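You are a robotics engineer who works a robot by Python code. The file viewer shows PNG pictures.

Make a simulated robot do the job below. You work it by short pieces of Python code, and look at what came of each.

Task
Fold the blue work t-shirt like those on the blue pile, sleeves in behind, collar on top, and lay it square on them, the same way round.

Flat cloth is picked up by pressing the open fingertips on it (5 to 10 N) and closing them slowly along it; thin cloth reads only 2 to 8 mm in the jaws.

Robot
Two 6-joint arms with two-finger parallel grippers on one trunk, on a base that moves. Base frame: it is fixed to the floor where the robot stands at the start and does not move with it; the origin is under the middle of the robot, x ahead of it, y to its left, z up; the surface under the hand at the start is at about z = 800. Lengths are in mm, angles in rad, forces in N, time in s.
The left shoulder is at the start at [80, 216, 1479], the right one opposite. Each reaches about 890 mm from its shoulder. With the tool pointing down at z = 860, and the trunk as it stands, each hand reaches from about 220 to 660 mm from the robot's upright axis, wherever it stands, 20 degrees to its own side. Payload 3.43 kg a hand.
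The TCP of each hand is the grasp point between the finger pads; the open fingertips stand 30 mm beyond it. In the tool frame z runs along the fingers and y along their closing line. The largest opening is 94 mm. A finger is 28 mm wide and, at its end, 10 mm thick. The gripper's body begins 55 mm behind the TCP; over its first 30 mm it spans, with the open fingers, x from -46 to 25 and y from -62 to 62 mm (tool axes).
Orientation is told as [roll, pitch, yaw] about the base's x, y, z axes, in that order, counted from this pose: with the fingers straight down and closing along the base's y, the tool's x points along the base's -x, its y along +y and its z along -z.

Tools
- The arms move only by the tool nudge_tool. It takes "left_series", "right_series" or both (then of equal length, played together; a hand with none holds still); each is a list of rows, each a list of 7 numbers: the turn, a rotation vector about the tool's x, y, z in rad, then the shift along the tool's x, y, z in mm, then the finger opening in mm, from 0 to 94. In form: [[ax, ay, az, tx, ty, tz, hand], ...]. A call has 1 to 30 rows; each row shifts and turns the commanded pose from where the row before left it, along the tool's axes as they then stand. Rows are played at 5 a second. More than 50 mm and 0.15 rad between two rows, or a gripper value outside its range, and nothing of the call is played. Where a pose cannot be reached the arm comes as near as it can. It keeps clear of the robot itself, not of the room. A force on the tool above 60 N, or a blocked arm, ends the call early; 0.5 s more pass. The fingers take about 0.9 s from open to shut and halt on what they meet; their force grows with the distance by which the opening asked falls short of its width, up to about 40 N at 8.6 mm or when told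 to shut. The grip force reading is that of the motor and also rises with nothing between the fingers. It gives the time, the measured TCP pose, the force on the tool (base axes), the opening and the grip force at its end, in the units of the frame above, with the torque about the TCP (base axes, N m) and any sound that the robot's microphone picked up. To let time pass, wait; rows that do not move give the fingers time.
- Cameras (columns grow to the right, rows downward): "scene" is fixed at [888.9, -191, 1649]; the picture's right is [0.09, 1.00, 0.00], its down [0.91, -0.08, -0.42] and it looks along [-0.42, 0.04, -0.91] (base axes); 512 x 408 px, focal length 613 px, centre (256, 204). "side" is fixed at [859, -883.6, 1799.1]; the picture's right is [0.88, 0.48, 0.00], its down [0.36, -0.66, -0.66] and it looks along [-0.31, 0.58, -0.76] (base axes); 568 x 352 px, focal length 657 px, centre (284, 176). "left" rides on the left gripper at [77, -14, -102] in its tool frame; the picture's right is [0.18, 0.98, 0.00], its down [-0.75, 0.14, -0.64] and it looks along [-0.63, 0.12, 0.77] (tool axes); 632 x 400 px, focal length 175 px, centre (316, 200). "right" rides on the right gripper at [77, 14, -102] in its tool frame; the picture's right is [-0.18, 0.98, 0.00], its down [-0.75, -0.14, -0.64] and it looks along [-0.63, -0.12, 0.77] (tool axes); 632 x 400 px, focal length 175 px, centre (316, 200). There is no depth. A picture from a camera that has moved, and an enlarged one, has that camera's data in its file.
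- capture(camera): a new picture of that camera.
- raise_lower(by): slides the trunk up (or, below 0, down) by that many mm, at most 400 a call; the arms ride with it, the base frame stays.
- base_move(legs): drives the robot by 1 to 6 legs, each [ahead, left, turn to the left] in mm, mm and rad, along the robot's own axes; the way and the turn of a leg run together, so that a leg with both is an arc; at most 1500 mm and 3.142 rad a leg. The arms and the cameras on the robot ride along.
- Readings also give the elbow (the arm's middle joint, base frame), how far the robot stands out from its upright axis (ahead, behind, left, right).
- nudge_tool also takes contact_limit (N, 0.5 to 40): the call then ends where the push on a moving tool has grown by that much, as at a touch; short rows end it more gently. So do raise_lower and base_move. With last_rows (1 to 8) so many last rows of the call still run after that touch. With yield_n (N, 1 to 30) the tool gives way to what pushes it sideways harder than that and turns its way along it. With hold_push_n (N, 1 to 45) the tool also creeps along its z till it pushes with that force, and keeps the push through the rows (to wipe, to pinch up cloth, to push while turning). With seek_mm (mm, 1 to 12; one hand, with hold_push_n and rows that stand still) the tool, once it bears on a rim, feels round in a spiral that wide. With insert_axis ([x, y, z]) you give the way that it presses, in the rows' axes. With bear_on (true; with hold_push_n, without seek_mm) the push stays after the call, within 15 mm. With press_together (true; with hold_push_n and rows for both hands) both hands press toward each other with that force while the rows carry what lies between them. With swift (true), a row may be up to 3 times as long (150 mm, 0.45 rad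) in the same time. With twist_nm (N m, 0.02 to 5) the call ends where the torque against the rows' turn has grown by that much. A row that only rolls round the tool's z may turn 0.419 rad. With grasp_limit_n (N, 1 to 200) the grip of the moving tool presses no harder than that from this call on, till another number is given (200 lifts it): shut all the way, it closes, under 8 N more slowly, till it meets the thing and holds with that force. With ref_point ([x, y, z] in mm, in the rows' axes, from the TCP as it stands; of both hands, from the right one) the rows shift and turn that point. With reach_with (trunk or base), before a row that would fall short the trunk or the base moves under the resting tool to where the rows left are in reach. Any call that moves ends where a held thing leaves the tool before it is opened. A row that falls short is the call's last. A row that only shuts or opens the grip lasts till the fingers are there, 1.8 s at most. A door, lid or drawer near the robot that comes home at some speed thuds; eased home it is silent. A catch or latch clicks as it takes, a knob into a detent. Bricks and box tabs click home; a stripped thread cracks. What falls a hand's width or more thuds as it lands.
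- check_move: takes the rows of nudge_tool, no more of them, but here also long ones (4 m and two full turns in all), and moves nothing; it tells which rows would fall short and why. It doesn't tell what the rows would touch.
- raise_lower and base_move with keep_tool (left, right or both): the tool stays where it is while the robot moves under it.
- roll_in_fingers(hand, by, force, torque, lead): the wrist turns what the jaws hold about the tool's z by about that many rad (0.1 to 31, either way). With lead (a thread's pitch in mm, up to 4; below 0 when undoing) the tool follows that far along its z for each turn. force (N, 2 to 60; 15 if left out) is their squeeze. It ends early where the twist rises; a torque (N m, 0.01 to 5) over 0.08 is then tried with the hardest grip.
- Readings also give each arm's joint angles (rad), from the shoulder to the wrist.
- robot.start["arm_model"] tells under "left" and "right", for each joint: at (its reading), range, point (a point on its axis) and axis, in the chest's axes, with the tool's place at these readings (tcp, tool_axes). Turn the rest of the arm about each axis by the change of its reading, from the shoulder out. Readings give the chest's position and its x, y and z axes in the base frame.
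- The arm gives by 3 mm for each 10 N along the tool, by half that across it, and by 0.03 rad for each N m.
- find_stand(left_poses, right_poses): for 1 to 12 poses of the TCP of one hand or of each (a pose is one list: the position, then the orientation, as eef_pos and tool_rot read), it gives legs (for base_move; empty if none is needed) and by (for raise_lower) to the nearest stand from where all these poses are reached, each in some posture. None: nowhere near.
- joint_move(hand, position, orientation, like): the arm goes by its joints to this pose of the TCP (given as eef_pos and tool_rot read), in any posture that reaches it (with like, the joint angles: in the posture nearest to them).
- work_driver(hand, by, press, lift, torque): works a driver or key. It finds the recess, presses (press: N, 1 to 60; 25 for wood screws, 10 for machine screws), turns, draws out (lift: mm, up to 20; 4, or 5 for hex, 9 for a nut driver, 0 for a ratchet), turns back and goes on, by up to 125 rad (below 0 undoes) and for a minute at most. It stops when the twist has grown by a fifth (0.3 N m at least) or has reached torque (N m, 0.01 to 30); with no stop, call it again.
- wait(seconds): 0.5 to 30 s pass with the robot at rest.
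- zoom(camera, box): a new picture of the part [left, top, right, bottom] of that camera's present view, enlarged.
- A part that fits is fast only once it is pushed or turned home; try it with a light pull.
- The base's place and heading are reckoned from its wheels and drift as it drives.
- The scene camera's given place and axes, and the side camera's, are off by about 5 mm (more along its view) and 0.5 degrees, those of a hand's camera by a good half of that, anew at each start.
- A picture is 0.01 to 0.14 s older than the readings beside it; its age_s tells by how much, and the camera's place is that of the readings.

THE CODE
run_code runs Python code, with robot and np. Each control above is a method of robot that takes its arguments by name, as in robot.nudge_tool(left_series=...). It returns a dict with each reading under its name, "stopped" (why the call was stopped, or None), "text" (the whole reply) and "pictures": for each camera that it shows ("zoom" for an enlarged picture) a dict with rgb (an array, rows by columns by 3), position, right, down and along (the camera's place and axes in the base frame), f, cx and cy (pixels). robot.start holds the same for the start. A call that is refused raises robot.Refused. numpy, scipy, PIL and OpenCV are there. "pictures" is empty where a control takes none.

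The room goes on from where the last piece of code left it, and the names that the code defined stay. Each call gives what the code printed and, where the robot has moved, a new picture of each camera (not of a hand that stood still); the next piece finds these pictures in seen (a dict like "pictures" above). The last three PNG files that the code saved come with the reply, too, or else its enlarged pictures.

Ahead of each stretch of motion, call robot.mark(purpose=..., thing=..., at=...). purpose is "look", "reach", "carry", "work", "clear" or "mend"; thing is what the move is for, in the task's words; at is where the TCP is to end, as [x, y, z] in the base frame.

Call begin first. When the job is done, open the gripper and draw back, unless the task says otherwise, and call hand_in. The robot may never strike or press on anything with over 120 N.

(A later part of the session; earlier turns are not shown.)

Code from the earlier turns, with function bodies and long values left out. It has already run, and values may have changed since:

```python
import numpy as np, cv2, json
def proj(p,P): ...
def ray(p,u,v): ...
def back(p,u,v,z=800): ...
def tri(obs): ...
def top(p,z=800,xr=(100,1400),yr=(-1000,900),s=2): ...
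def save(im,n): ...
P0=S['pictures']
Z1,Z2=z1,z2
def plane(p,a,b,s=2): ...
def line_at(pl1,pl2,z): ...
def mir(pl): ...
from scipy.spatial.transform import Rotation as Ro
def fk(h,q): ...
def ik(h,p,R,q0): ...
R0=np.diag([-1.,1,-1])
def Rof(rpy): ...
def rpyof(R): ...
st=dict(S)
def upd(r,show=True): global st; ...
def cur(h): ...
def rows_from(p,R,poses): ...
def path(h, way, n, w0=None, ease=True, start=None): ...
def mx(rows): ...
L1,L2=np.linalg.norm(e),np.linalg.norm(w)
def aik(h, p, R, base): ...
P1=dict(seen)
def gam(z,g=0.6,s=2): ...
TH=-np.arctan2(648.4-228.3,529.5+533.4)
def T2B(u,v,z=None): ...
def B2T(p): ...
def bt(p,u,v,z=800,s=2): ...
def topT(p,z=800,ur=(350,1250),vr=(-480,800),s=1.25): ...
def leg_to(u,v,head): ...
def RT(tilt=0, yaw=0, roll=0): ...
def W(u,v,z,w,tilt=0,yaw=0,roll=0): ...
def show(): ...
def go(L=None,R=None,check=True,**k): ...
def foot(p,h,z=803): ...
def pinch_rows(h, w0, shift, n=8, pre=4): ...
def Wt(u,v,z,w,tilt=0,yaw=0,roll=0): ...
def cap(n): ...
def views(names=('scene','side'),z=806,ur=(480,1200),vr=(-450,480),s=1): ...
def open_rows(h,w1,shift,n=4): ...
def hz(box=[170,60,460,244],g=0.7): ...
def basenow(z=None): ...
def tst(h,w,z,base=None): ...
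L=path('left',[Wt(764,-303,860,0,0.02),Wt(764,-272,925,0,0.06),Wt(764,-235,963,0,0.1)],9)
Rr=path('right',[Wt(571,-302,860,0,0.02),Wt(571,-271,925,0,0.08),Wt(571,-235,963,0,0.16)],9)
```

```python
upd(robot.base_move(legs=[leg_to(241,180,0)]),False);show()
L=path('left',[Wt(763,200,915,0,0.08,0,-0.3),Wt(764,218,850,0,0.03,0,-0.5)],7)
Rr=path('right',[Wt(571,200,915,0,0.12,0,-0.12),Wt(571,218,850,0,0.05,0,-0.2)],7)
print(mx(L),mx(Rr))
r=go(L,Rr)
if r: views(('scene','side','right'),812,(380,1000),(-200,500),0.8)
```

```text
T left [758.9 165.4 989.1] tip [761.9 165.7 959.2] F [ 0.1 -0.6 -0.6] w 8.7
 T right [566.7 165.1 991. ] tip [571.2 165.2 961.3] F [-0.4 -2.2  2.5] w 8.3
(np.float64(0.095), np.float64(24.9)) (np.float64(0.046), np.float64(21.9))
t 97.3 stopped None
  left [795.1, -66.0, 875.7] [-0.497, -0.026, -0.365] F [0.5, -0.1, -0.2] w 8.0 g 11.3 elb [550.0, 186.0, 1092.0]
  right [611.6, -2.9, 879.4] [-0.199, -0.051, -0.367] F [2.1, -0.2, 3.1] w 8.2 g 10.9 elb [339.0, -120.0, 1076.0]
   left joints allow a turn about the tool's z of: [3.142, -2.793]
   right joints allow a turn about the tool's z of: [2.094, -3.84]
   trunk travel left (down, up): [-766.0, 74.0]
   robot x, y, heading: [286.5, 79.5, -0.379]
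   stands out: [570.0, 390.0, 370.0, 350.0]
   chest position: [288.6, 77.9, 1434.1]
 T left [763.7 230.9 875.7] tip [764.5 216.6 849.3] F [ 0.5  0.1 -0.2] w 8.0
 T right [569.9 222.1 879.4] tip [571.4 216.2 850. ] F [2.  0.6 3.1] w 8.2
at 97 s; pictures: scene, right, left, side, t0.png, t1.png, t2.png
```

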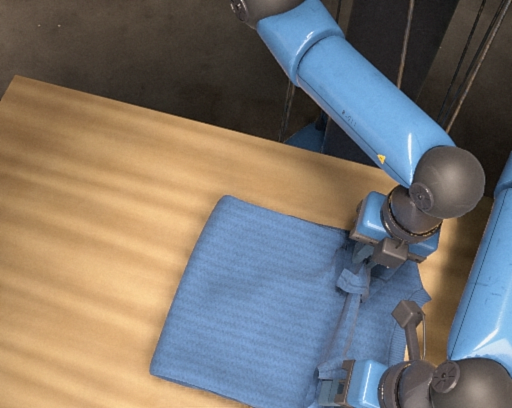

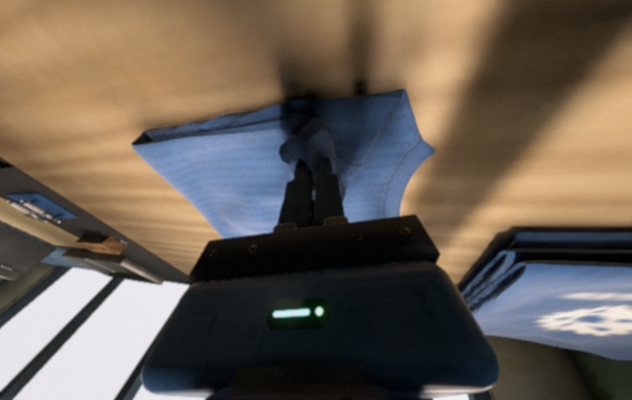

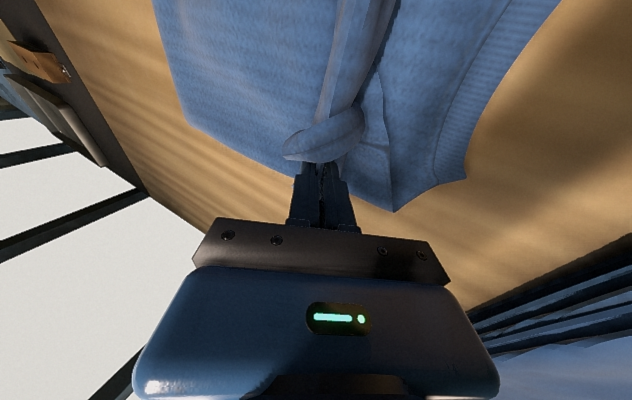

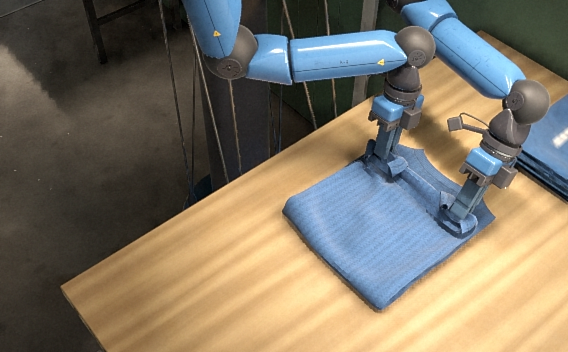

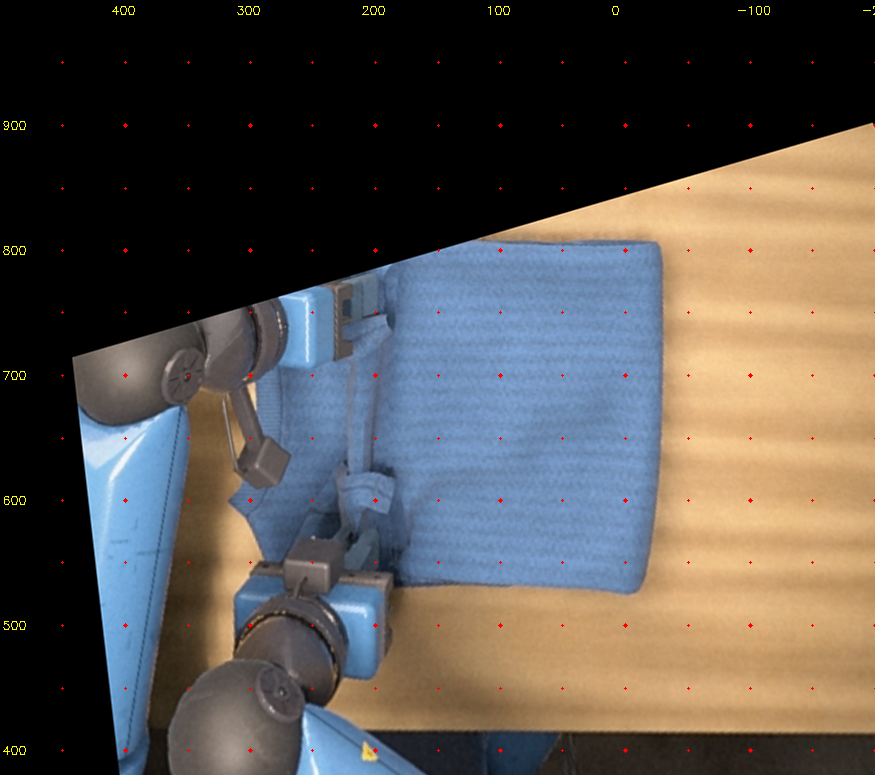

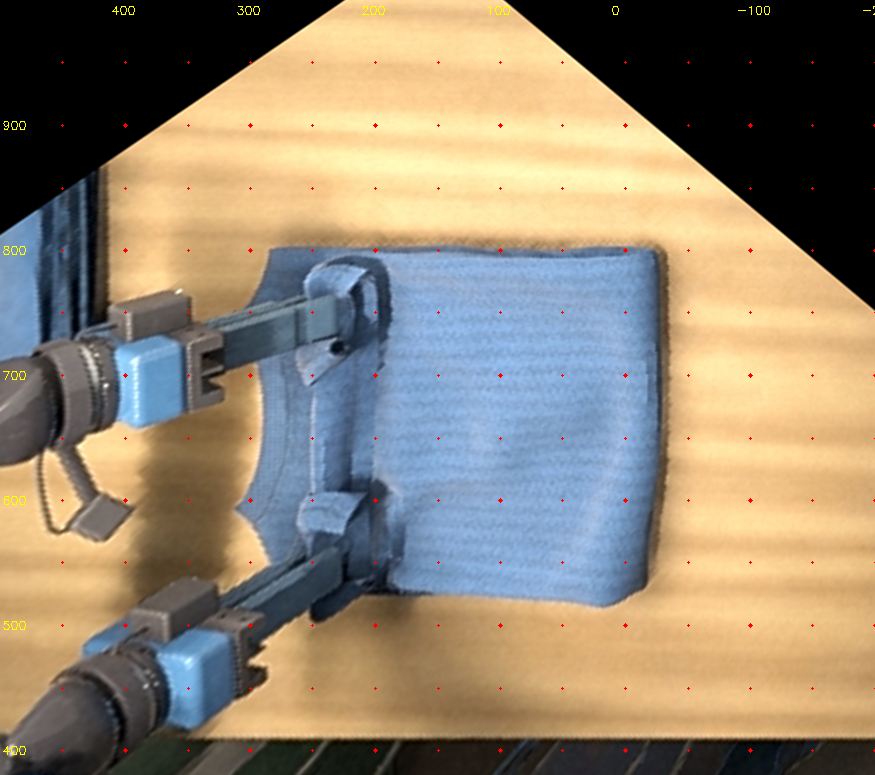

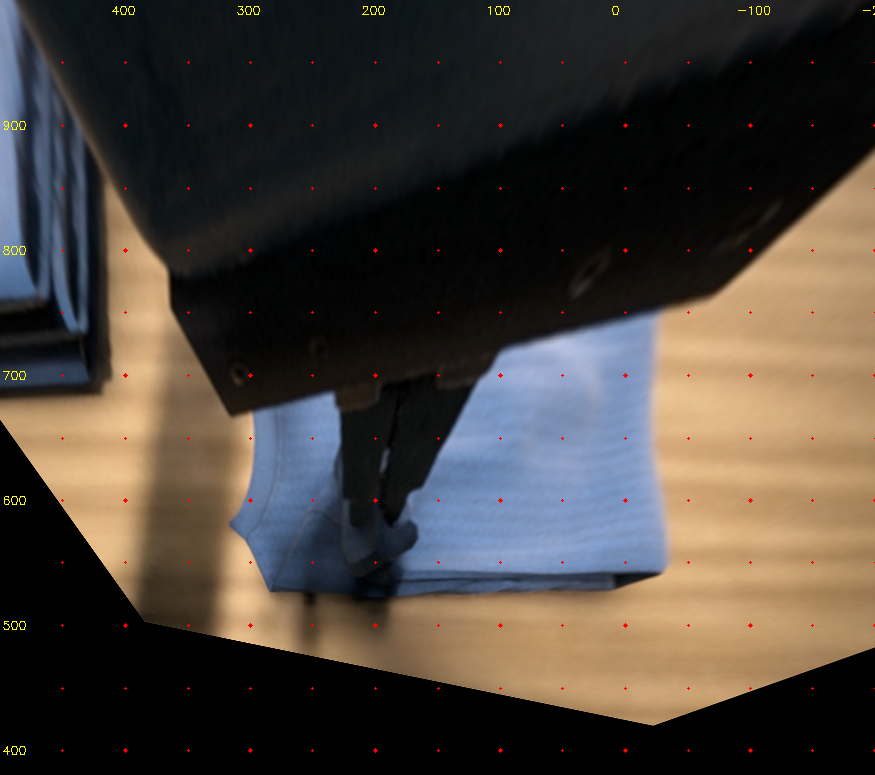

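```python
a=Wt(764,228,844,0,0.03,0,-0.55);b=Wt(571,221,844,0,0.05,0,-0.22)
L=path('left',[a],1,ease=False);Rr=path('right',[b],1,ease=False)
L+=path('left',[Wt(764,236,845,36,0.03,0,-0.55),Wt(764,258,848,50,0.03,0,-0.5)],5,w0=24,start=a[:2],ease=False)
Rr+=path('right',[Wt(571,229,843,36,0.05,0,-0.22),Wt(571,251,843,50,0.05,0,-0.18)],5,w0=24,start=b[:2],ease=False)
robot.mark(purpose='clear',thing='hem of the blue work t-shirt',at=T2B(764,272,874).tolist())
r=go(L,Rr)
if r:
    hz([100,20,530,292]);save(gam(robot.zoom(camera='side',box=[270,120,520,320])['pictures']['zoom'],1.0),'z1.png')
```

```text
t 99.1 stopped None
  left [809.0, -27.1, 874.9] [-0.501, -0.024, -0.36] F [0.9, -0.5, -0.6] w 50.2 g 0.1 elb [550.0, 199.0, 1090.0]
  right [624.1, 28.6, 872.4] [-0.182, -0.045, -0.366] F [0.6, -1.1, 2.7] w 50.3 g 0.0 elb [358.0, -104.0, 1081.0]
   left joints allow a turn about the tool's z of: [2.967, -2.967]
   right joints allow a turn about the tool's z of: [2.094, -3.84]
   trunk travel left (down, up): [-766.0, 74.0]
   robot x, y, heading: [286.5, 79.5, -0.379]
   stands out: [570.0, 390.0, 370.0, 350.0]
   chest position: [288.4, 77.8, 1434.1]
 T left [762.3 272.2 874.9] tip [763.2 257.8 848.6] F [ 1.  -0.1 -0.6] w 50.2
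 T right [569.9 256.  872.4] tip [571.3 250.6 842.9] F [ 1.  -0.8  2.7] w 50.3
at 99 s; pictures: scene, right, left, side, z0.png, z1.png
```

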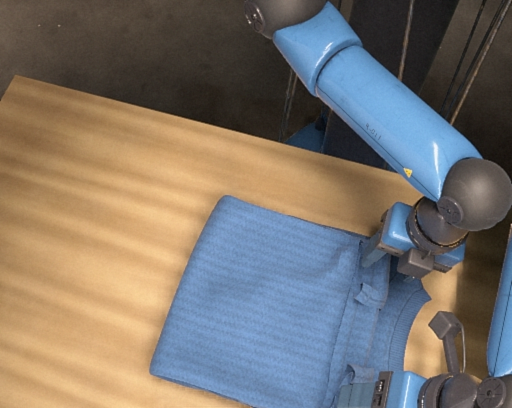

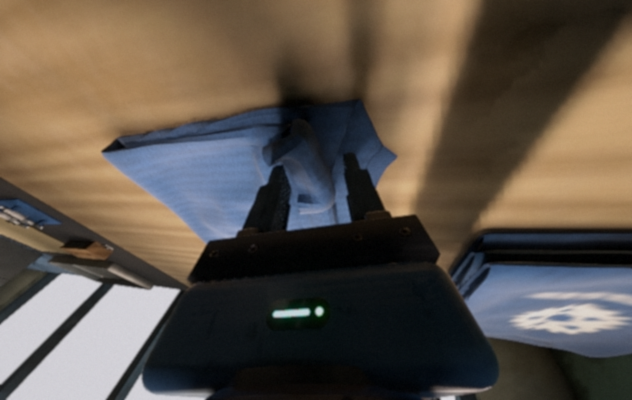

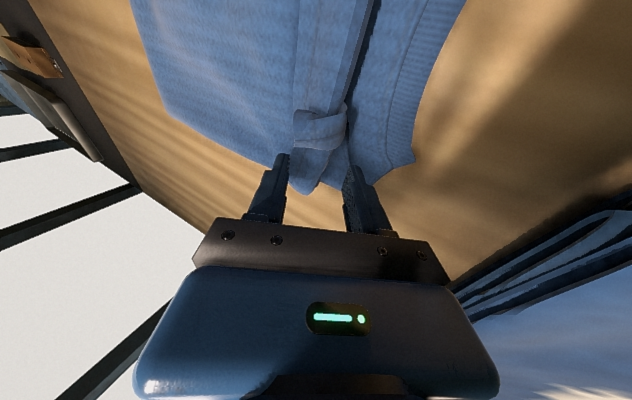

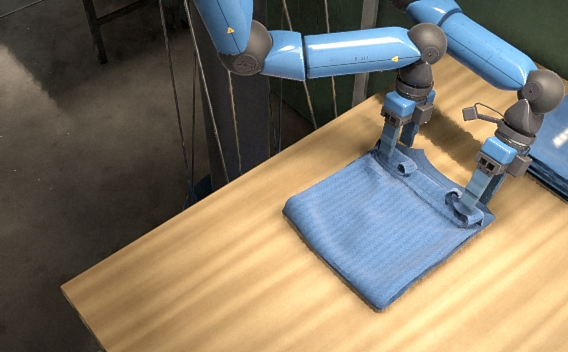

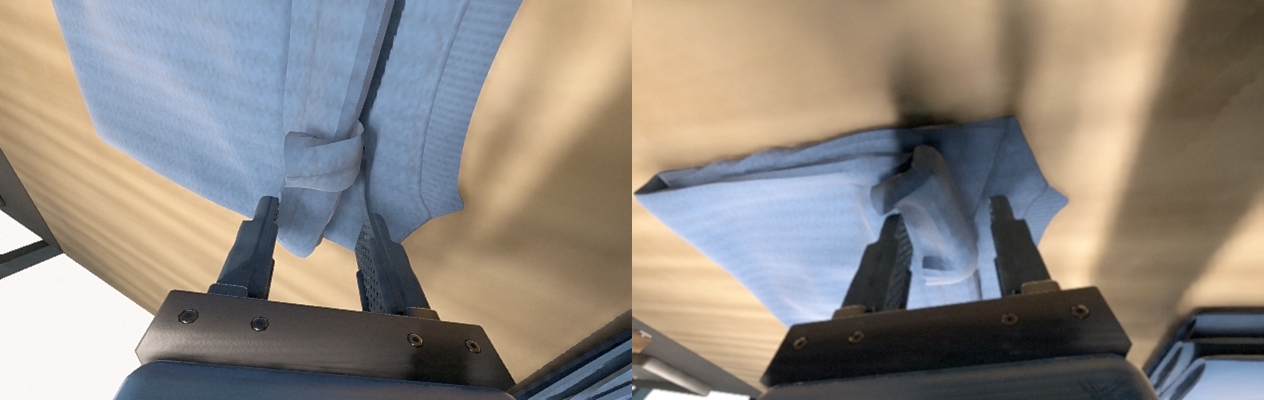

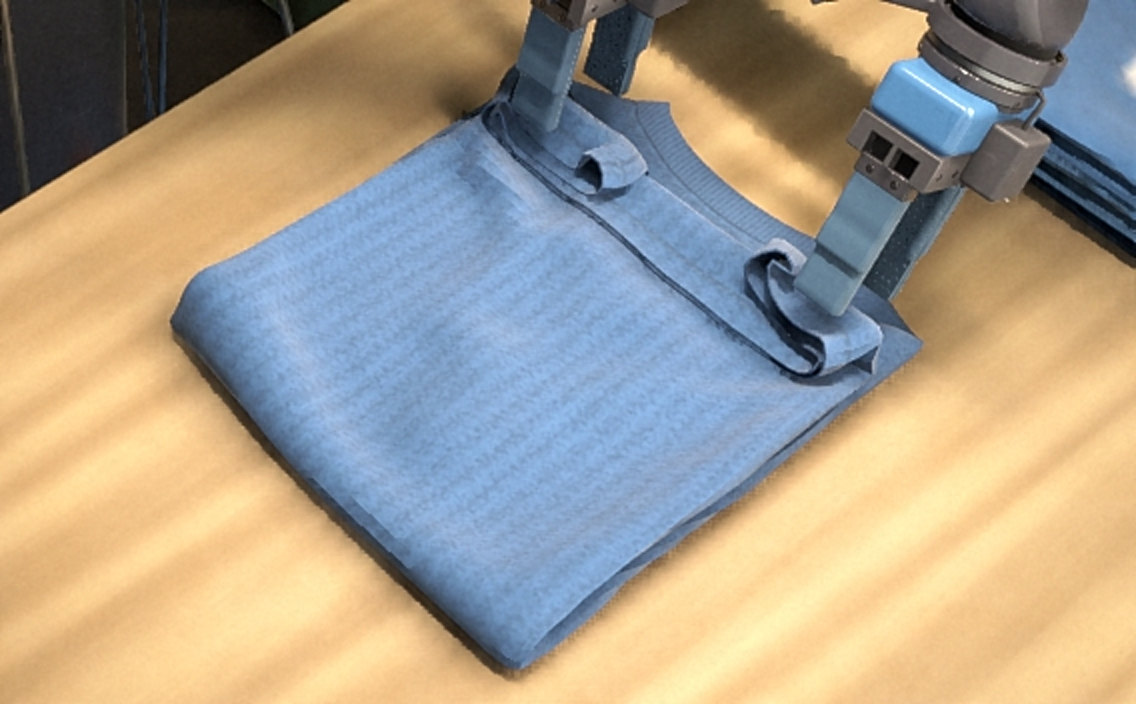

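```python
a=robot.zoom(camera='side',box=[360,130,510,250])['pictures']['zoom'];save(gam(a,1.0),'z0.png')
b=robot.zoom(camera='scene',box=[270,220,450,408])['pictures']['zoom'];save(gam(b,1.0),'z1.png')
c=robot.zoom(camera='right',box=[180,80,410,230])['pictures']['zoom'];save(gam(c,0.8),'z2.png')
```

```text
at 99 s; pictures: z0.png, z1.png, z2.png
```

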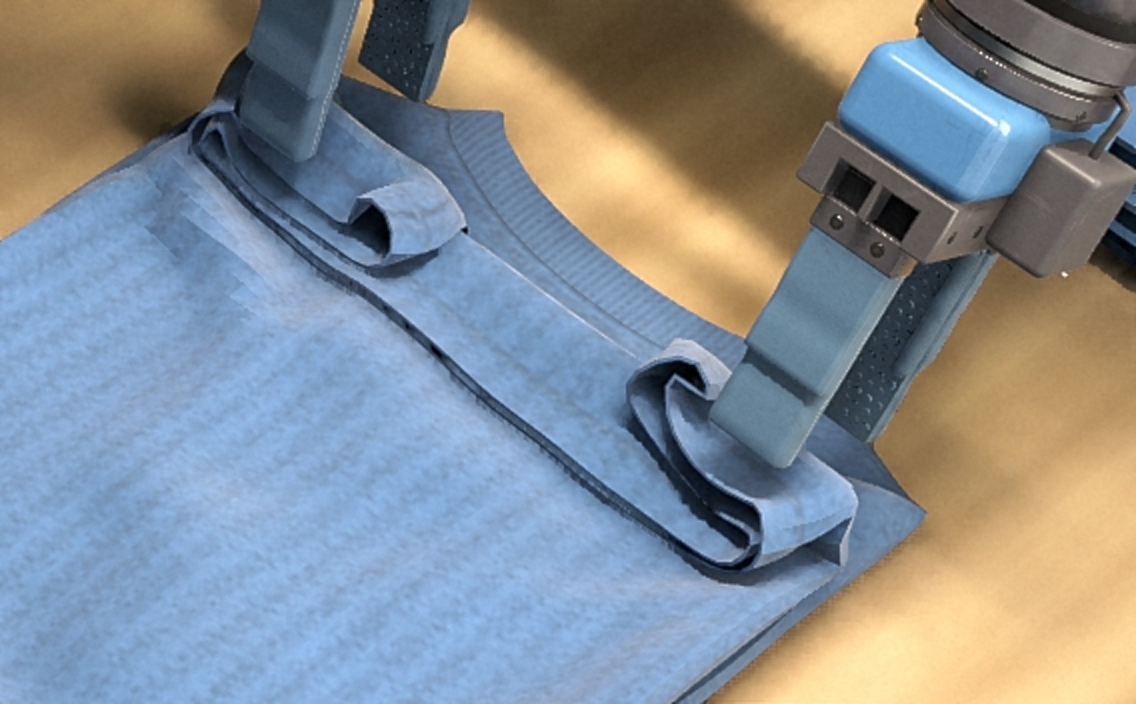

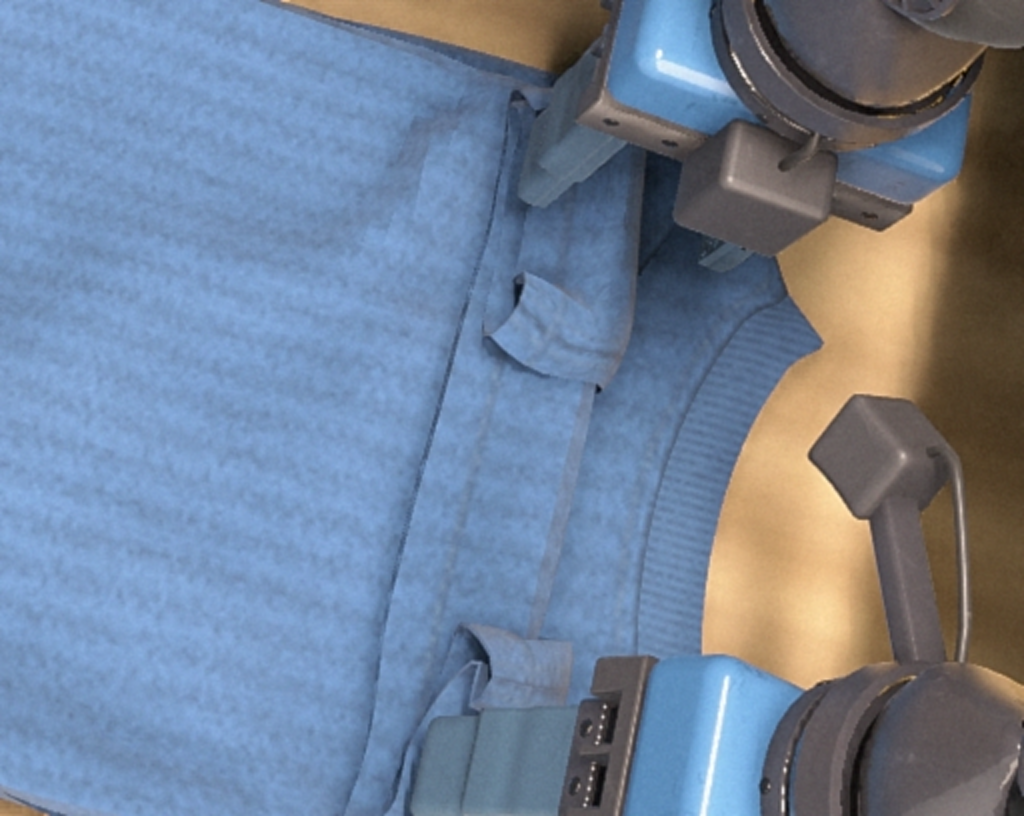

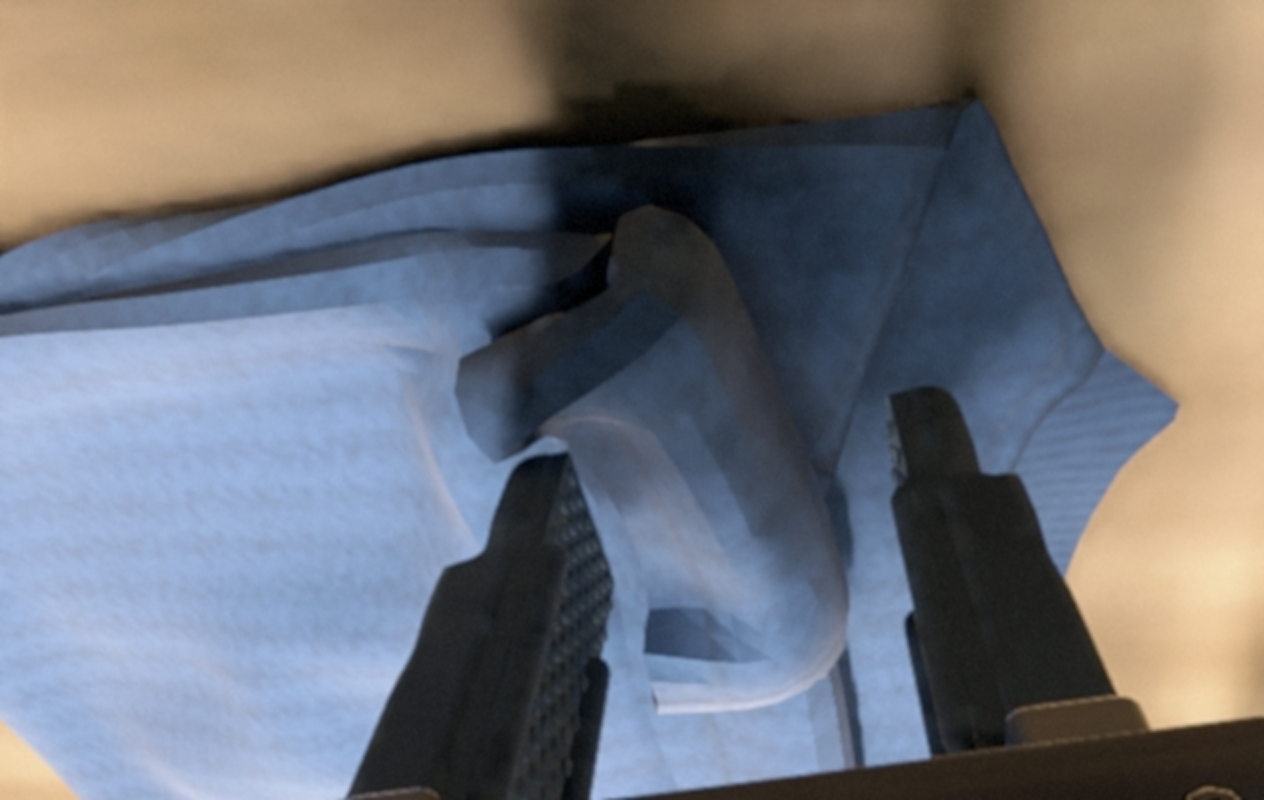

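```python
for n,o in dict(near=[(a,195/2,143/2),(b,512/2,100/2)],curl=[(a,358/2,197/2),(b,524/2,274/2)],crease=[(a,466/2,230/2),(b,598/2,388/2)],collar=[(a,503/2,113/2),(b,823/2,345/2)],curl2=[(a,675/2,378/2),(b,477/2,662/2)]).items():
    X,e=tri(o);print(n,B2T(X).round(),e)
for z in (820,830): print(z,[bt(b,*p,z) for p in[(490,220),(440,430),(385,630),(348,810)]],[bt(a,*p,z) for p in[(250,210),(440,355),(620,510),(735,578)]])
```

```text
near [553. 202. 835.] [array([2.8, 2.2]), array([ 0.1, -3.8])]
curl [613. 217. 848.] [array([4. , 2.8]), array([-0. , -5.3])]
crease [636. 249. 828.] [array([4.1, 2.7]), array([-0.2, -5.4])]
collar [594. 320. 803.] [array([3.5, 2.4]), array([-0.2, -4.7])]
curl2 [737. 228. 861.] [array([3.7, 2. ]), array([-0.3, -4.7])]
820 [array([592., 206., 820.]), array([664., 206., 820.]), array([730., 203., 820.]), array([784., 205., 820.])] [array([575., 206., 820.]), array([661., 208., 820.]), array([742., 204., 820.]), array([783., 211., 820.])]
830 [array([596., 205., 830.]), array([667., 205., 830.]), array([732., 203., 830.]), array([785., 204., 830.])] [array([581., 198., 830.]), array([665., 200., 830.]), array([745., 197., 830.]), array([786., 204., 830.])]
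at 99 s; pictures: none, as the robot has not moved
```

```python
L=path('left',[Wt(764,248,878,36,0.03,0,-0.32),Wt(765,192,876,0,0.02,0,0.02),Wt(766,178,845,0,0,0,0.12),Wt(766,179,813,0,0,0,0.12)],12,w0=50,ease=False)
Rr=path('right',[Wt(571,244,876,36,0.04,0,-0.1),Wt(571,192,874,0,0.03,0,0.06),Wt(571,178,845,0,0,0,0.12),Wt(571,179,813,0,0,0,0.12)],12,w0=50,ease=False)
for rows in (L,Rr):
    for x in rows:
        if x[6]<14: x[6]=0.
print(mx(L),mx(Rr))
robot.mark(purpose='work',thing='smooth the hem of the blue work t-shirt',at=T2B(766,222,843).tolist())
r=go(L,Rr)
if r: hz([100,20,530,292])
```

```text
(np.float64(0.062), np.float64(22.3)) (np.float64(0.037), np.float64(17.6))
t 101.9 stopped None
  left [777.5, -118.9, 843.2] [0.119, 0.0, -0.379] F [0.3, -0.2, 1.4] w 0.0 g 30.7 elb [570.0, 96.0, 1129.0]
  right [594.9, -46.0, 843.1] [0.124, 0.0, -0.382] F [-0.6, 1.0, 1.2] w 0.0 g 28.4 elb [278.0, -152.9, 1070.0]
   left joints allow a turn about the tool's z of: [3.491, -2.443]
   right joints allow a turn about the tool's z of: [2.269, -3.665]
   trunk travel left (down, up): [-766.0, 74.0]
   robot x, y, heading: [286.5, 79.5, -0.379]
   stands out: [580.0, 390.0, 370.0, 350.0]
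   chest position: [288.2, 77.7, 1434.1]
 T left [766.8 175.2 843.2] tip [766.8 178.8 813.4] F [ 0.4 -0.1  1.4] w 0.0
 T right [570.2 175.9 843.1] tip [570.2 179.6 813.3] F [-0.9  0.7  1.2] w 0.0
at 102 s; pictures: scene, right, left, side, z0.png
```

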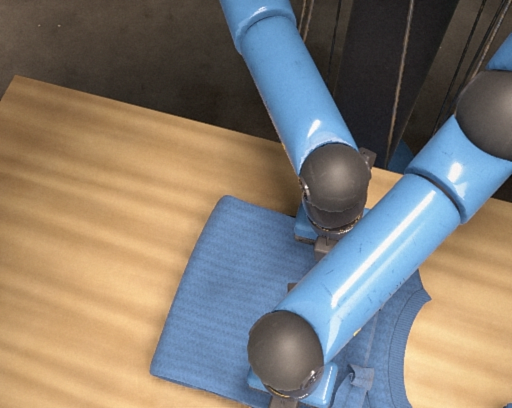

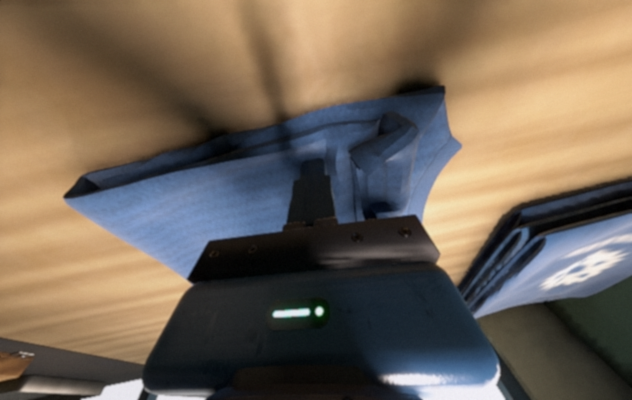

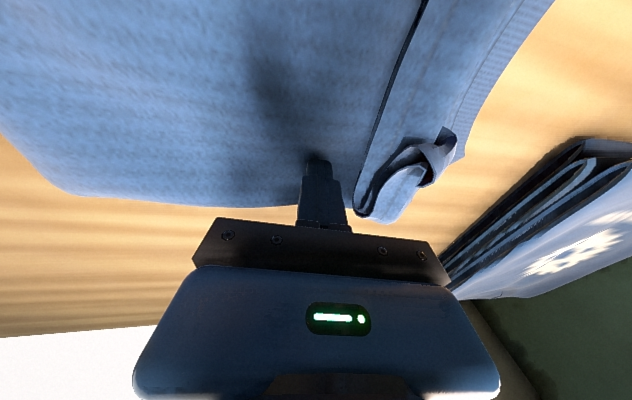

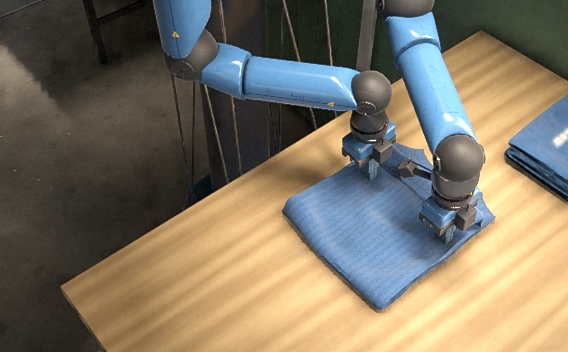

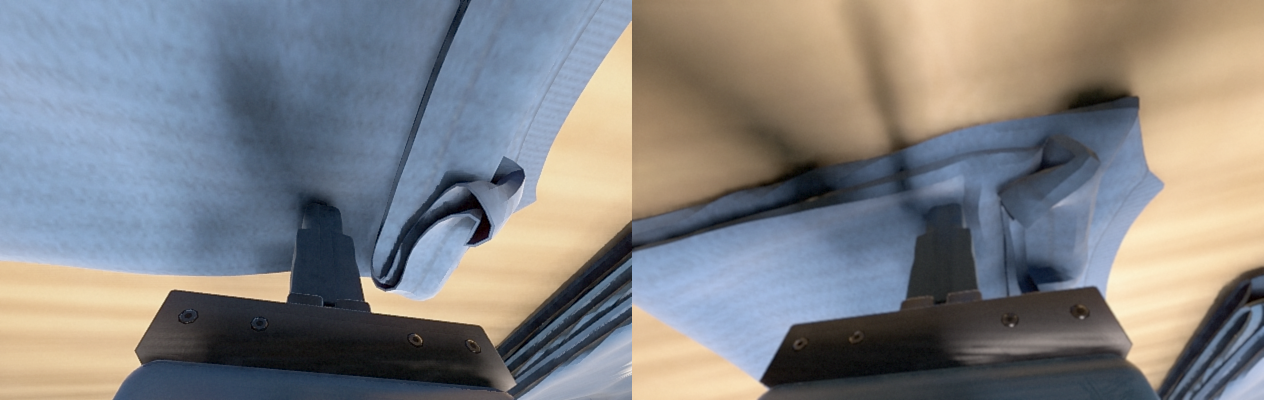

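```python
ws=[0]*3+list(np.linspace(14,94,8))+[94]*2
sh=[0]*4+[7]+[40/7]*7+[0]
rows=[[0,0,0,0,float(s),0,float(w)] for s,w in zip(sh,ws)]
r=go(rows,rows,check=False,hold_push_n=4)
hz([100,20,530,292]);save(gam(robot.zoom(camera='side',box=[270,120,520,320])['pictures']['zoom'],1.0),'z1.png')
```

```text
t 105.5 stopped None
  left [794.0, -75.2, 846.1] [0.11, -0.002, -0.38] F [0.0, -2.8, 1.4] w 94.0 g 0.1 elb [564.0, 126.0, 1113.0]
  right [611.7, -2.9, 846.9] [0.122, -0.004, -0.382] F [0.4, -4.0, 2.7] w 93.7 g 0.3 elb [305.0, -143.0, 1071.0]
   left joints allow a turn about the tool's z of: [3.316, -2.443]
   right joints allow a turn about the tool's z of: [2.094, -3.665]
   trunk travel left (down, up): [-766.0, 74.0]
   robot x, y, heading: [286.4, 79.4, -0.379]
   stands out: [580.0, 390.0, 370.0, 350.0]
   chest position: [288.0, 78.1, 1434.0]
 T left [766.1 221.9 846.1] tip [766.1 225.2 816.3] F [ 1.  -2.6  1.4] w 94.0
 T right [569.9 222.1 846.9] tip [570.1 225.8 817.1] F [ 1.8 -3.6  2.7] w 93.7
at 106 s; pictures: scene, right, left, side, z0.png, z1.png
```

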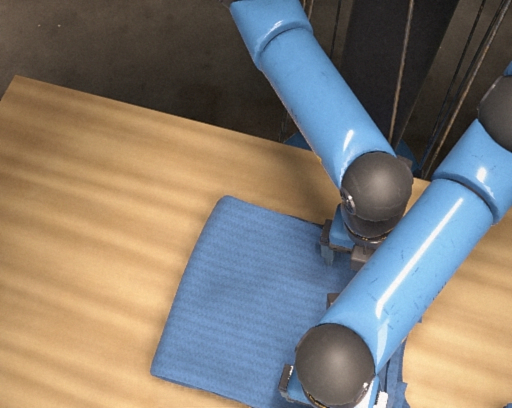

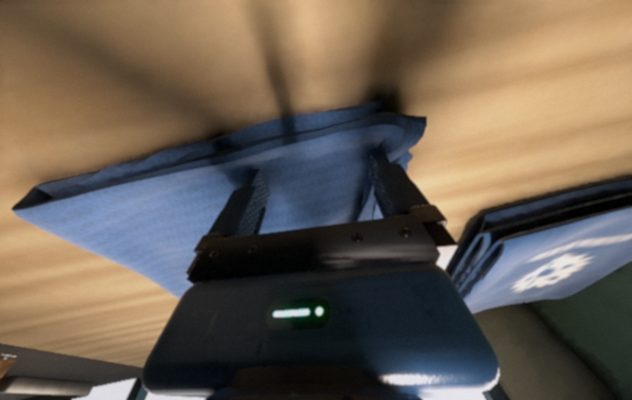

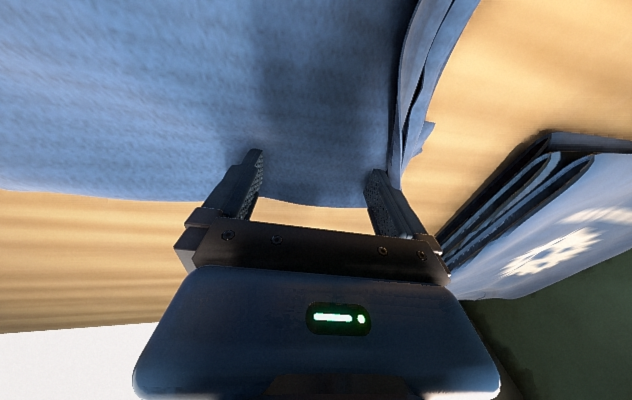

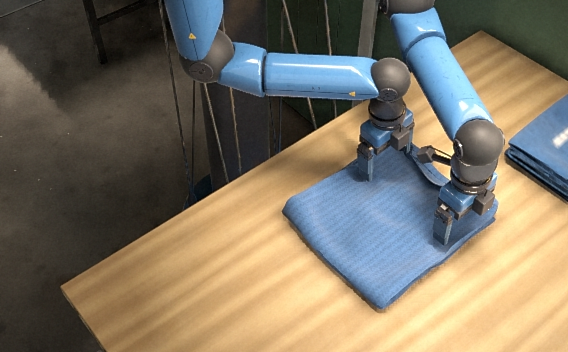

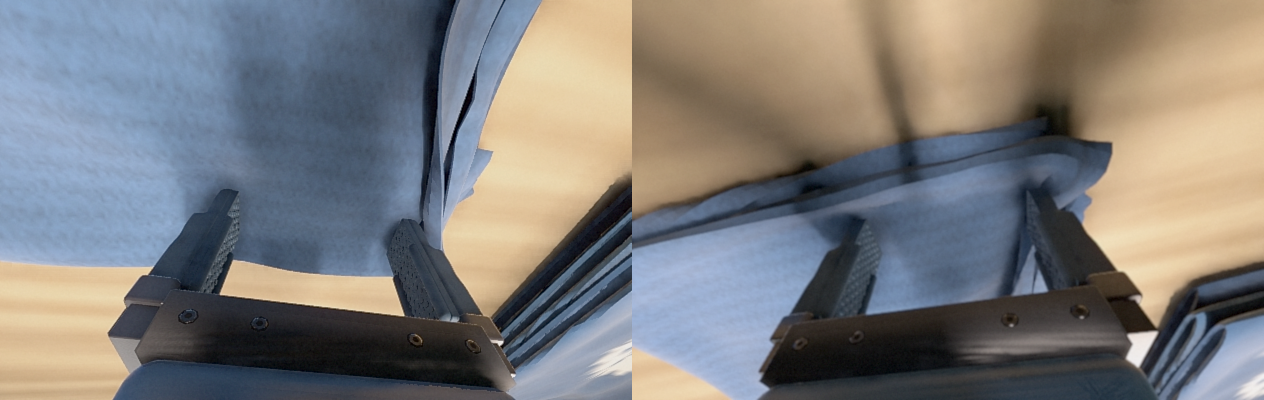

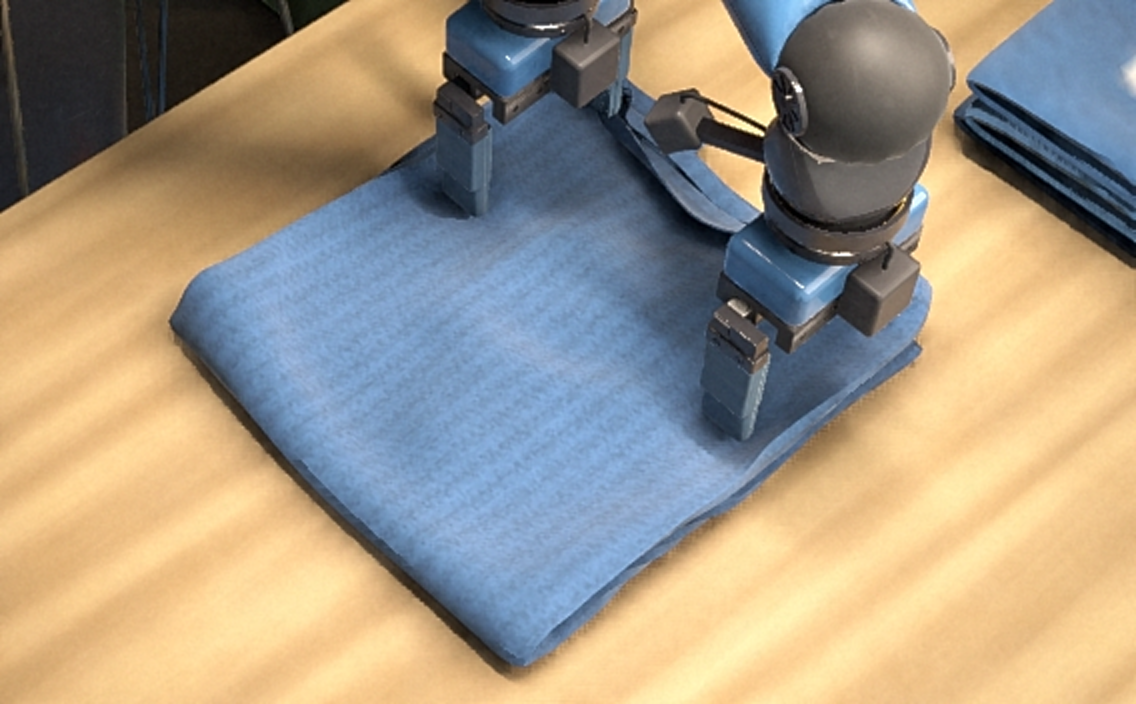

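```python
print('batten',bt(P0['left'],449,41,0,1),bt(P0['left'],447,52,0,1),bt(Z2,552,128,0),bt(Z2,575,135,0),bt(P1['right'],524,42,0,1))
X,e=tri([(P1['side'],368,0),(P1['left'],0,0)]) if 0 else (0,0)
def pair(u,v,z,psi,rho,w=0,d=85):
    R=Ro.from_euler('z',TH+psi).as_matrix()@Ro.from_euler('x',-rho).as_matrix()@R0
    out=[]
    for s in(1,-1):
        out.append((T2B(u+s*d*np.cos(psi),v+s*d*np.sin(psi),z)-30*R[:,2],R,w))
    return out
def armpts(h,w,b):
    c,s=np.cos(b[2]),np.sin(b[2]);sh=np.array([b[0],b[1],b[3]])+np.array([[c,-s,0],[s,c,0],[0,0,1]])@[79.7,215.6*(1 if h=='left' else -1),0]
    Wr=w[0]-205*w[1][:,2];d=Wr-sh;r=np.hypot(*d[:2]);D=min(np.linalg.norm(d),L1+L2-.01);g=np.arctan2(r,-d[2]);a1=g-np.arccos((L1**2+D**2-L2**2)/(2*L1*D))
    el=sh+L1*np.r_[np.sin(a1)*d[:2]/r,-np.cos(a1)]
    return np.vstack([np.linspace(sh,el,12),np.linspace(el,Wr,12),np.linspace(Wr,w[0]-70*w[1][:,2],5)])
def rep(args,b):
    l,r=pair(*args);A,B=aik('left',l[0],l[1],b),aik('right',r[0],r[1],b)
    pl,pr=armpts('left',l,b),armpts('right',r,b)
    print(args,'L',A['ok'],A['D'],A.get('q6'),'R',B['ok'],B['D'],B.get('q6'),'gap',np.linalg.norm(pl[:,None]-pr[None],axis=2).min().round(),'vmax',max(B2T(p)[1] for p in pl).round())
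b=(*T2B(241,80),TH,1434)
for a in [(666,-9,809,0,-0.12),(666,11,809,0,-0.12),(666,40,880,0,0),(670,90,950,0.15,0),(675,90,950,0.3,0.1),(690,150,1020,0.5,0.2),(690,150,1020,0.8,0.4),(720,210,1090,0.9,0.6),(720,210,1090,1.1,0.7),(760,250,1150,1.25,0.9),(790,270,1210,1.45,1.1)]: rep(a,b)
b=(*T2B(243,385),TH+0.12,1434);print()
for a in [(800,570,1210,1.571,1.1),(1100,570,1200,1.571,1.25),(1100,570,1135,1.571,1.25),(1000,570,1075,1.571,1.2),(900,570,990,1.571,1.2),(800,570,905,1.571,1.2),(742,570,868,1.571,1.2),(742,570,868,1.571,1.4),(660,570,875,1.571,1.3)]: rep(a,b)
```

```text
batten [ 27. 717.   0.] [ 57. 747.   0.] [-839.  725.    0.] [-800.  744.   -0.] [ 57. 747.   0.]
(666, -9, 809, 0, -0.12) L True 670 1.35 R True 481 1.55 gap 117.0 vmax 296.0
(666, 11, 809, 0, -0.12) L True 661 1.4 R True 485 1.55 gap 111.0 vmax 296.0
(666, 40, 880, 0, 0) L True 594 1.68 R True 448 1.83 gap 87.0 vmax 296.0
(670, 90, 950, 0.15, 0) L True 536 1.93 R False 422 2.05 gap 92.0 vmax 296.0
(675, 90, 950, 0.3, 0.1) L True 521 1.89 R False 428 2.08 gap 106.0 vmax 296.0
(690, 150, 1020, 0.5, 0.2) L False 464 2.05 R False 436 2.26 gap 114.0 vmax 296.0
(690, 150, 1020, 0.8, 0.4) L True 414 1.88 R False 427 2.16 gap 140.0 vmax 296.0
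(720, 210, 1090, 0.9, 0.6) L True 385 1.9 R False 461 2.17 gap 136.0 vmax 359.0
(720, 210, 1090, 1.1, 0.7) L True 350 1.74 R False 439 2.01 gap 149.0 vmax 354.0
(760, 250, 1150, 1.25, 0.9) L True 336 1.64 R True 455 1.84 gap 154.0 vmax 389.0
(790, 270, 1210, 1.45, 1.1) L True 308 1.48 R True 444 1.59 gap 164.0 vmax 380.0

(800, 570, 1210, 1.571, 1.1) L True 320 1.43 R True 407 1.54 gap 169.0 vmax 655.0
(1100, 570, 1200, 1.571, 1.25) L True 604 0.7 R True 631 0.79 gap 170.0 vmax 655.0
(1100, 570, 1135, 1.571, 1.25) L True 624 0.52 R True 651 0.66 gap 170.0 vmax 655.0
(1000, 570, 1075, 1.571, 1.2) L True 559 0.64 R True 596 0.82 gap 170.0 vmax 655.0
(900, 570, 990, 1.571, 1.2) L True 528 0.5 R True 577 0.84 gap 169.0 vmax 655.0
(800, 570, 905, 1.571, 1.2) L True 529 0.28 R True 587 0.9 gap 168.0 vmax 655.0
(742, 570, 868, 1.571, 1.2) L True 534 0.21 R True 596 0.99 gap 167.0 vmax 655.0
(742, 570, 868, 1.571, 1.4) L True 570 0.33 R True 629 1.06 gap 167.0 vmax 655.0
(660, 570, 875, 1.571, 1.3) L True 517 0.33 R True 589 1.23 gap 164.0 vmax 655.0
at 106 s; pictures: none, as the robot has not moved
```

```python
b=(*T2B(241,80),TH,1434)
LIFT=[(672,18,850,0.05,-0.05),(705,50,900,0.3,0.1),(750,105,960,0.62,0.35),(790,170,1030,0.95,0.62),(815,225,1110,1.25,0.88),(820,265,1215,1.45,1.1)]
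prev=np.array((666,11,809,0,-0.12))
for a in LIFT:
    rep(tuple(((prev+a)/2).round(2).tolist()),b);rep(a,b);prev=np.array(a)
```

```text
(669.0, 14.5, 829.5, 0.02, -0.08) L True 644 1.49 R True 473 1.63 gap 105.0 vmax 296.0
(672, 18, 850, 0.05, -0.05) L True 628 1.56 R True 461 1.71 gap 103.0 vmax 296.0
(688.5, 34.0, 875.0, 0.18, 0.02) L True 605 1.63 R True 459 1.82 gap 107.0 vmax 296.0
(705, 50, 900, 0.3, 0.1) L True 583 1.67 R True 460 1.91 gap 111.0 vmax 296.0
(727.5, 77.5, 930.0, 0.46, 0.22) L True 553 1.69 R True 468 1.97 gap 117.0 vmax 296.0
(750, 105, 960, 0.62, 0.35) L True 523 1.68 R True 478 1.99 gap 124.0 vmax 296.0
(770.0, 137.5, 995.0, 0.78, 0.48) L True 491 1.66 R True 485 1.97 gap 131.0 vmax 296.0
(790, 170, 1030, 0.95, 0.62) L True 461 1.6 R True 490 1.89 gap 140.0 vmax 319.0
(802.5, 197.5, 1070.0, 1.1, 0.75) L True 427 1.55 R True 486 1.81 gap 148.0 vmax 346.0
(815, 225, 1110, 1.25, 0.88) L True 396 1.47 R True 481 1.69 gap 156.0 vmax 363.0
(817.5, 245.0, 1162.5, 1.35, 0.99) L True 362 1.47 R True 467 1.63 gap 161.0 vmax 371.0
(820, 265, 1215, 1.45, 1.1) L True 332 1.46 R True 456 1.55 gap 165.0 vmax 375.0
at 106 s; pictures: none, as the robot has not moved
```

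```python
L=path('left',[Wt(766,228,823,94,0,0,0.02),Wt(766,256,826,94,0,0,-0.04),Wt(764,245,872,80,0,0,0),Wt(751,95,880,50,0,0,0.12)],14,w0=94)
Rr=path('right',[Wt(570,229,823,94,0,0,0.02),Wt(570,257,826,94,0,0,-0.04),Wt(572,245,872,80,0,0,0),Wt(581,95,880,50,0,0,0.12)],14,w0=94)
print(mx(L),mx(Rr))
robot.mark(purpose='reach',thing='fold end of the blue work t-shirt',at=T2B(751,-9,839).tolist())
r=go(L,Rr)
if r:
    upd(robot.base_move(legs=[leg_to(241,78,0)]));show();print(B2T(st['robot x, y, heading'][:2]))
    save(topT(cap('left'),812,(480,900),(-120,400),0.6),'t0.png');save(topT(cap('right'),812,(480,900),(-120,400),0.6),'t1.png')
    save(gam(robot.zoom(camera='side',box=[270,120,520,320])['pictures']['zoom'],1.0),'z1.png')
```

```text
(np.float64(0.048), np.float64(25.6)) (np.float64(0.049), np.float64(23.7))
NOT RUN: right hand would fall short: row 3, 4 (row 3: the arm would meet the other arm; short by 9.0 mm and 0.017 rad; another posture of the arm reaches the last pose; with reach_with the robot looks for a place from which the rows are in reach)
at 106 s; pictures: scene, side
```

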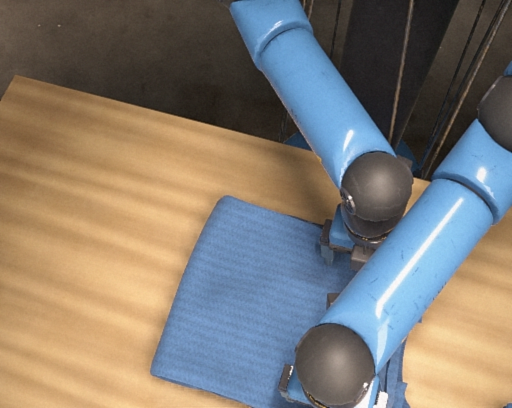

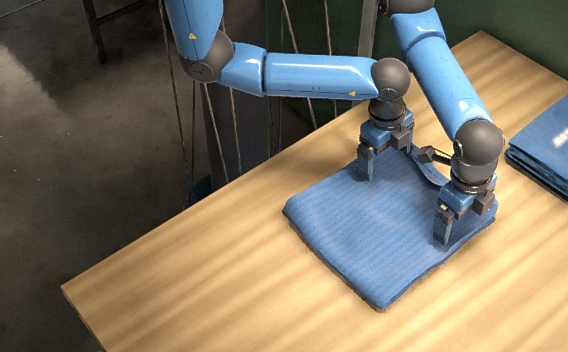

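```python
L=path('left',[Wt(766,229,826,94,0,0,-0.05),Wt(766,256,835,94,0,0,-0.2),Wt(764,245,876,80,0,0,-0.12),Wt(751,95,880,50,0,0,0.1)],14,w0=94)
Rr=path('right',[Wt(570,229,823,94,0,0,0.08),Wt(570,255,825,94,0,0,0.06),Wt(572,243,872,80,0,0,0.08),Wt(581,95,880,50,0,0,0.12)],14,w0=94)
print(mx(L),mx(Rr))
r=go(L,Rr)
if r:
    upd(robot.base_move(legs=[leg_to(241,78,0)]));show();print(B2T(st['robot x, y, heading'][:2]))
    save(topT(cap('left'),812,(480,900),(-120,400),0.6),'t0.png');save(topT(cap('right'),812,(480,900),(-120,400),0.6),'t1.png')
    save(gam(robot.zoom(camera='side',box=[270,120,520,320])['pictures']['zoom'],1.0),'z1.png')
```

```text
(np.float64(0.074), np.float64(29.5)) (np.float64(0.034), np.float64(26.0))
NOT RUN: right hand would fall short: row 1, 2 (row 1: the arm would meet the other arm; short by 3.0 mm and 0.017 rad; another posture of the arm reaches the last pose; with reach_with the robot looks for a place from which the rows are in reach)
at 106 s; pictures: scene, side
```

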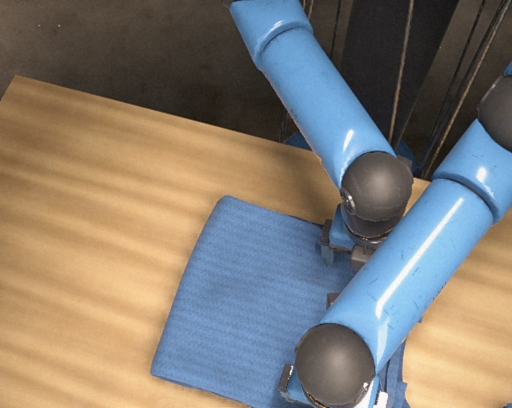

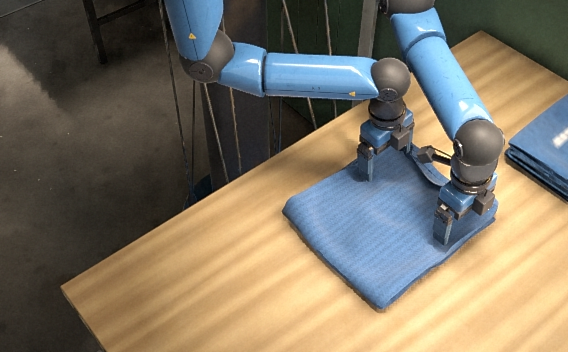

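```python
def gap(l,r,b=None):
    b=b or basenow();pl,pr=armpts('left',l,b),armpts('right',r,b);return np.linalg.norm(pl[:,None]-pr[None],axis=2).min().round()
print('now',gap(cur('left'),cur('right')),'end',gap(Wt(751,95,880,50,0,0,0.1),Wt(581,95,880,50,0,0,0.12)))
L=path('left',[Wt(766,229,826,94,0,0,-0.05),Wt(766,256,835,94,0,0,-0.2),Wt(764,245,876,80,0,0,-0.15),Wt(751,95,880,50,0,0,0.1)],14,w0=94)
Rr=[[0,0,0,0,0,0,94.]]*2+path('right',[Wt(570,229,823,94,0,0,0.1),Wt(570,253,826,94,0,0,0.1),Wt(572,236,870,80,0,0,0.12),Wt(581,95,880,50,0,0,0.12)],12,w0=94)
print(robot.check_move(left_series=L,right_series=Rr)['text'])
def play(h,rows):
    p,R=cur(h);out=[]
    for x in rows: p=p+R@np.array(x[3:6]);R=R@Ro.from_rotvec(x[:3]).as_matrix();out.append((p,R))
    return out
print([gap(l,r) for l,r in zip(play('left',L),play('right',Rr))])
```

```text
now 88.0 end 107.0
every row is in reach
[np.float64(93.0), np.float64(101.0), np.float64(98.0), np.float64(99.0), np.float64(114.0), np.float64(116.0), np.float64(117.0), np.float64(116.0), np.float64(114.0), np.float64(113.0), np.float64(111.0), np.float64(110.0), np.float64(108.0), np.float64(107.0)]
at 106 s; pictures: scene, side
```

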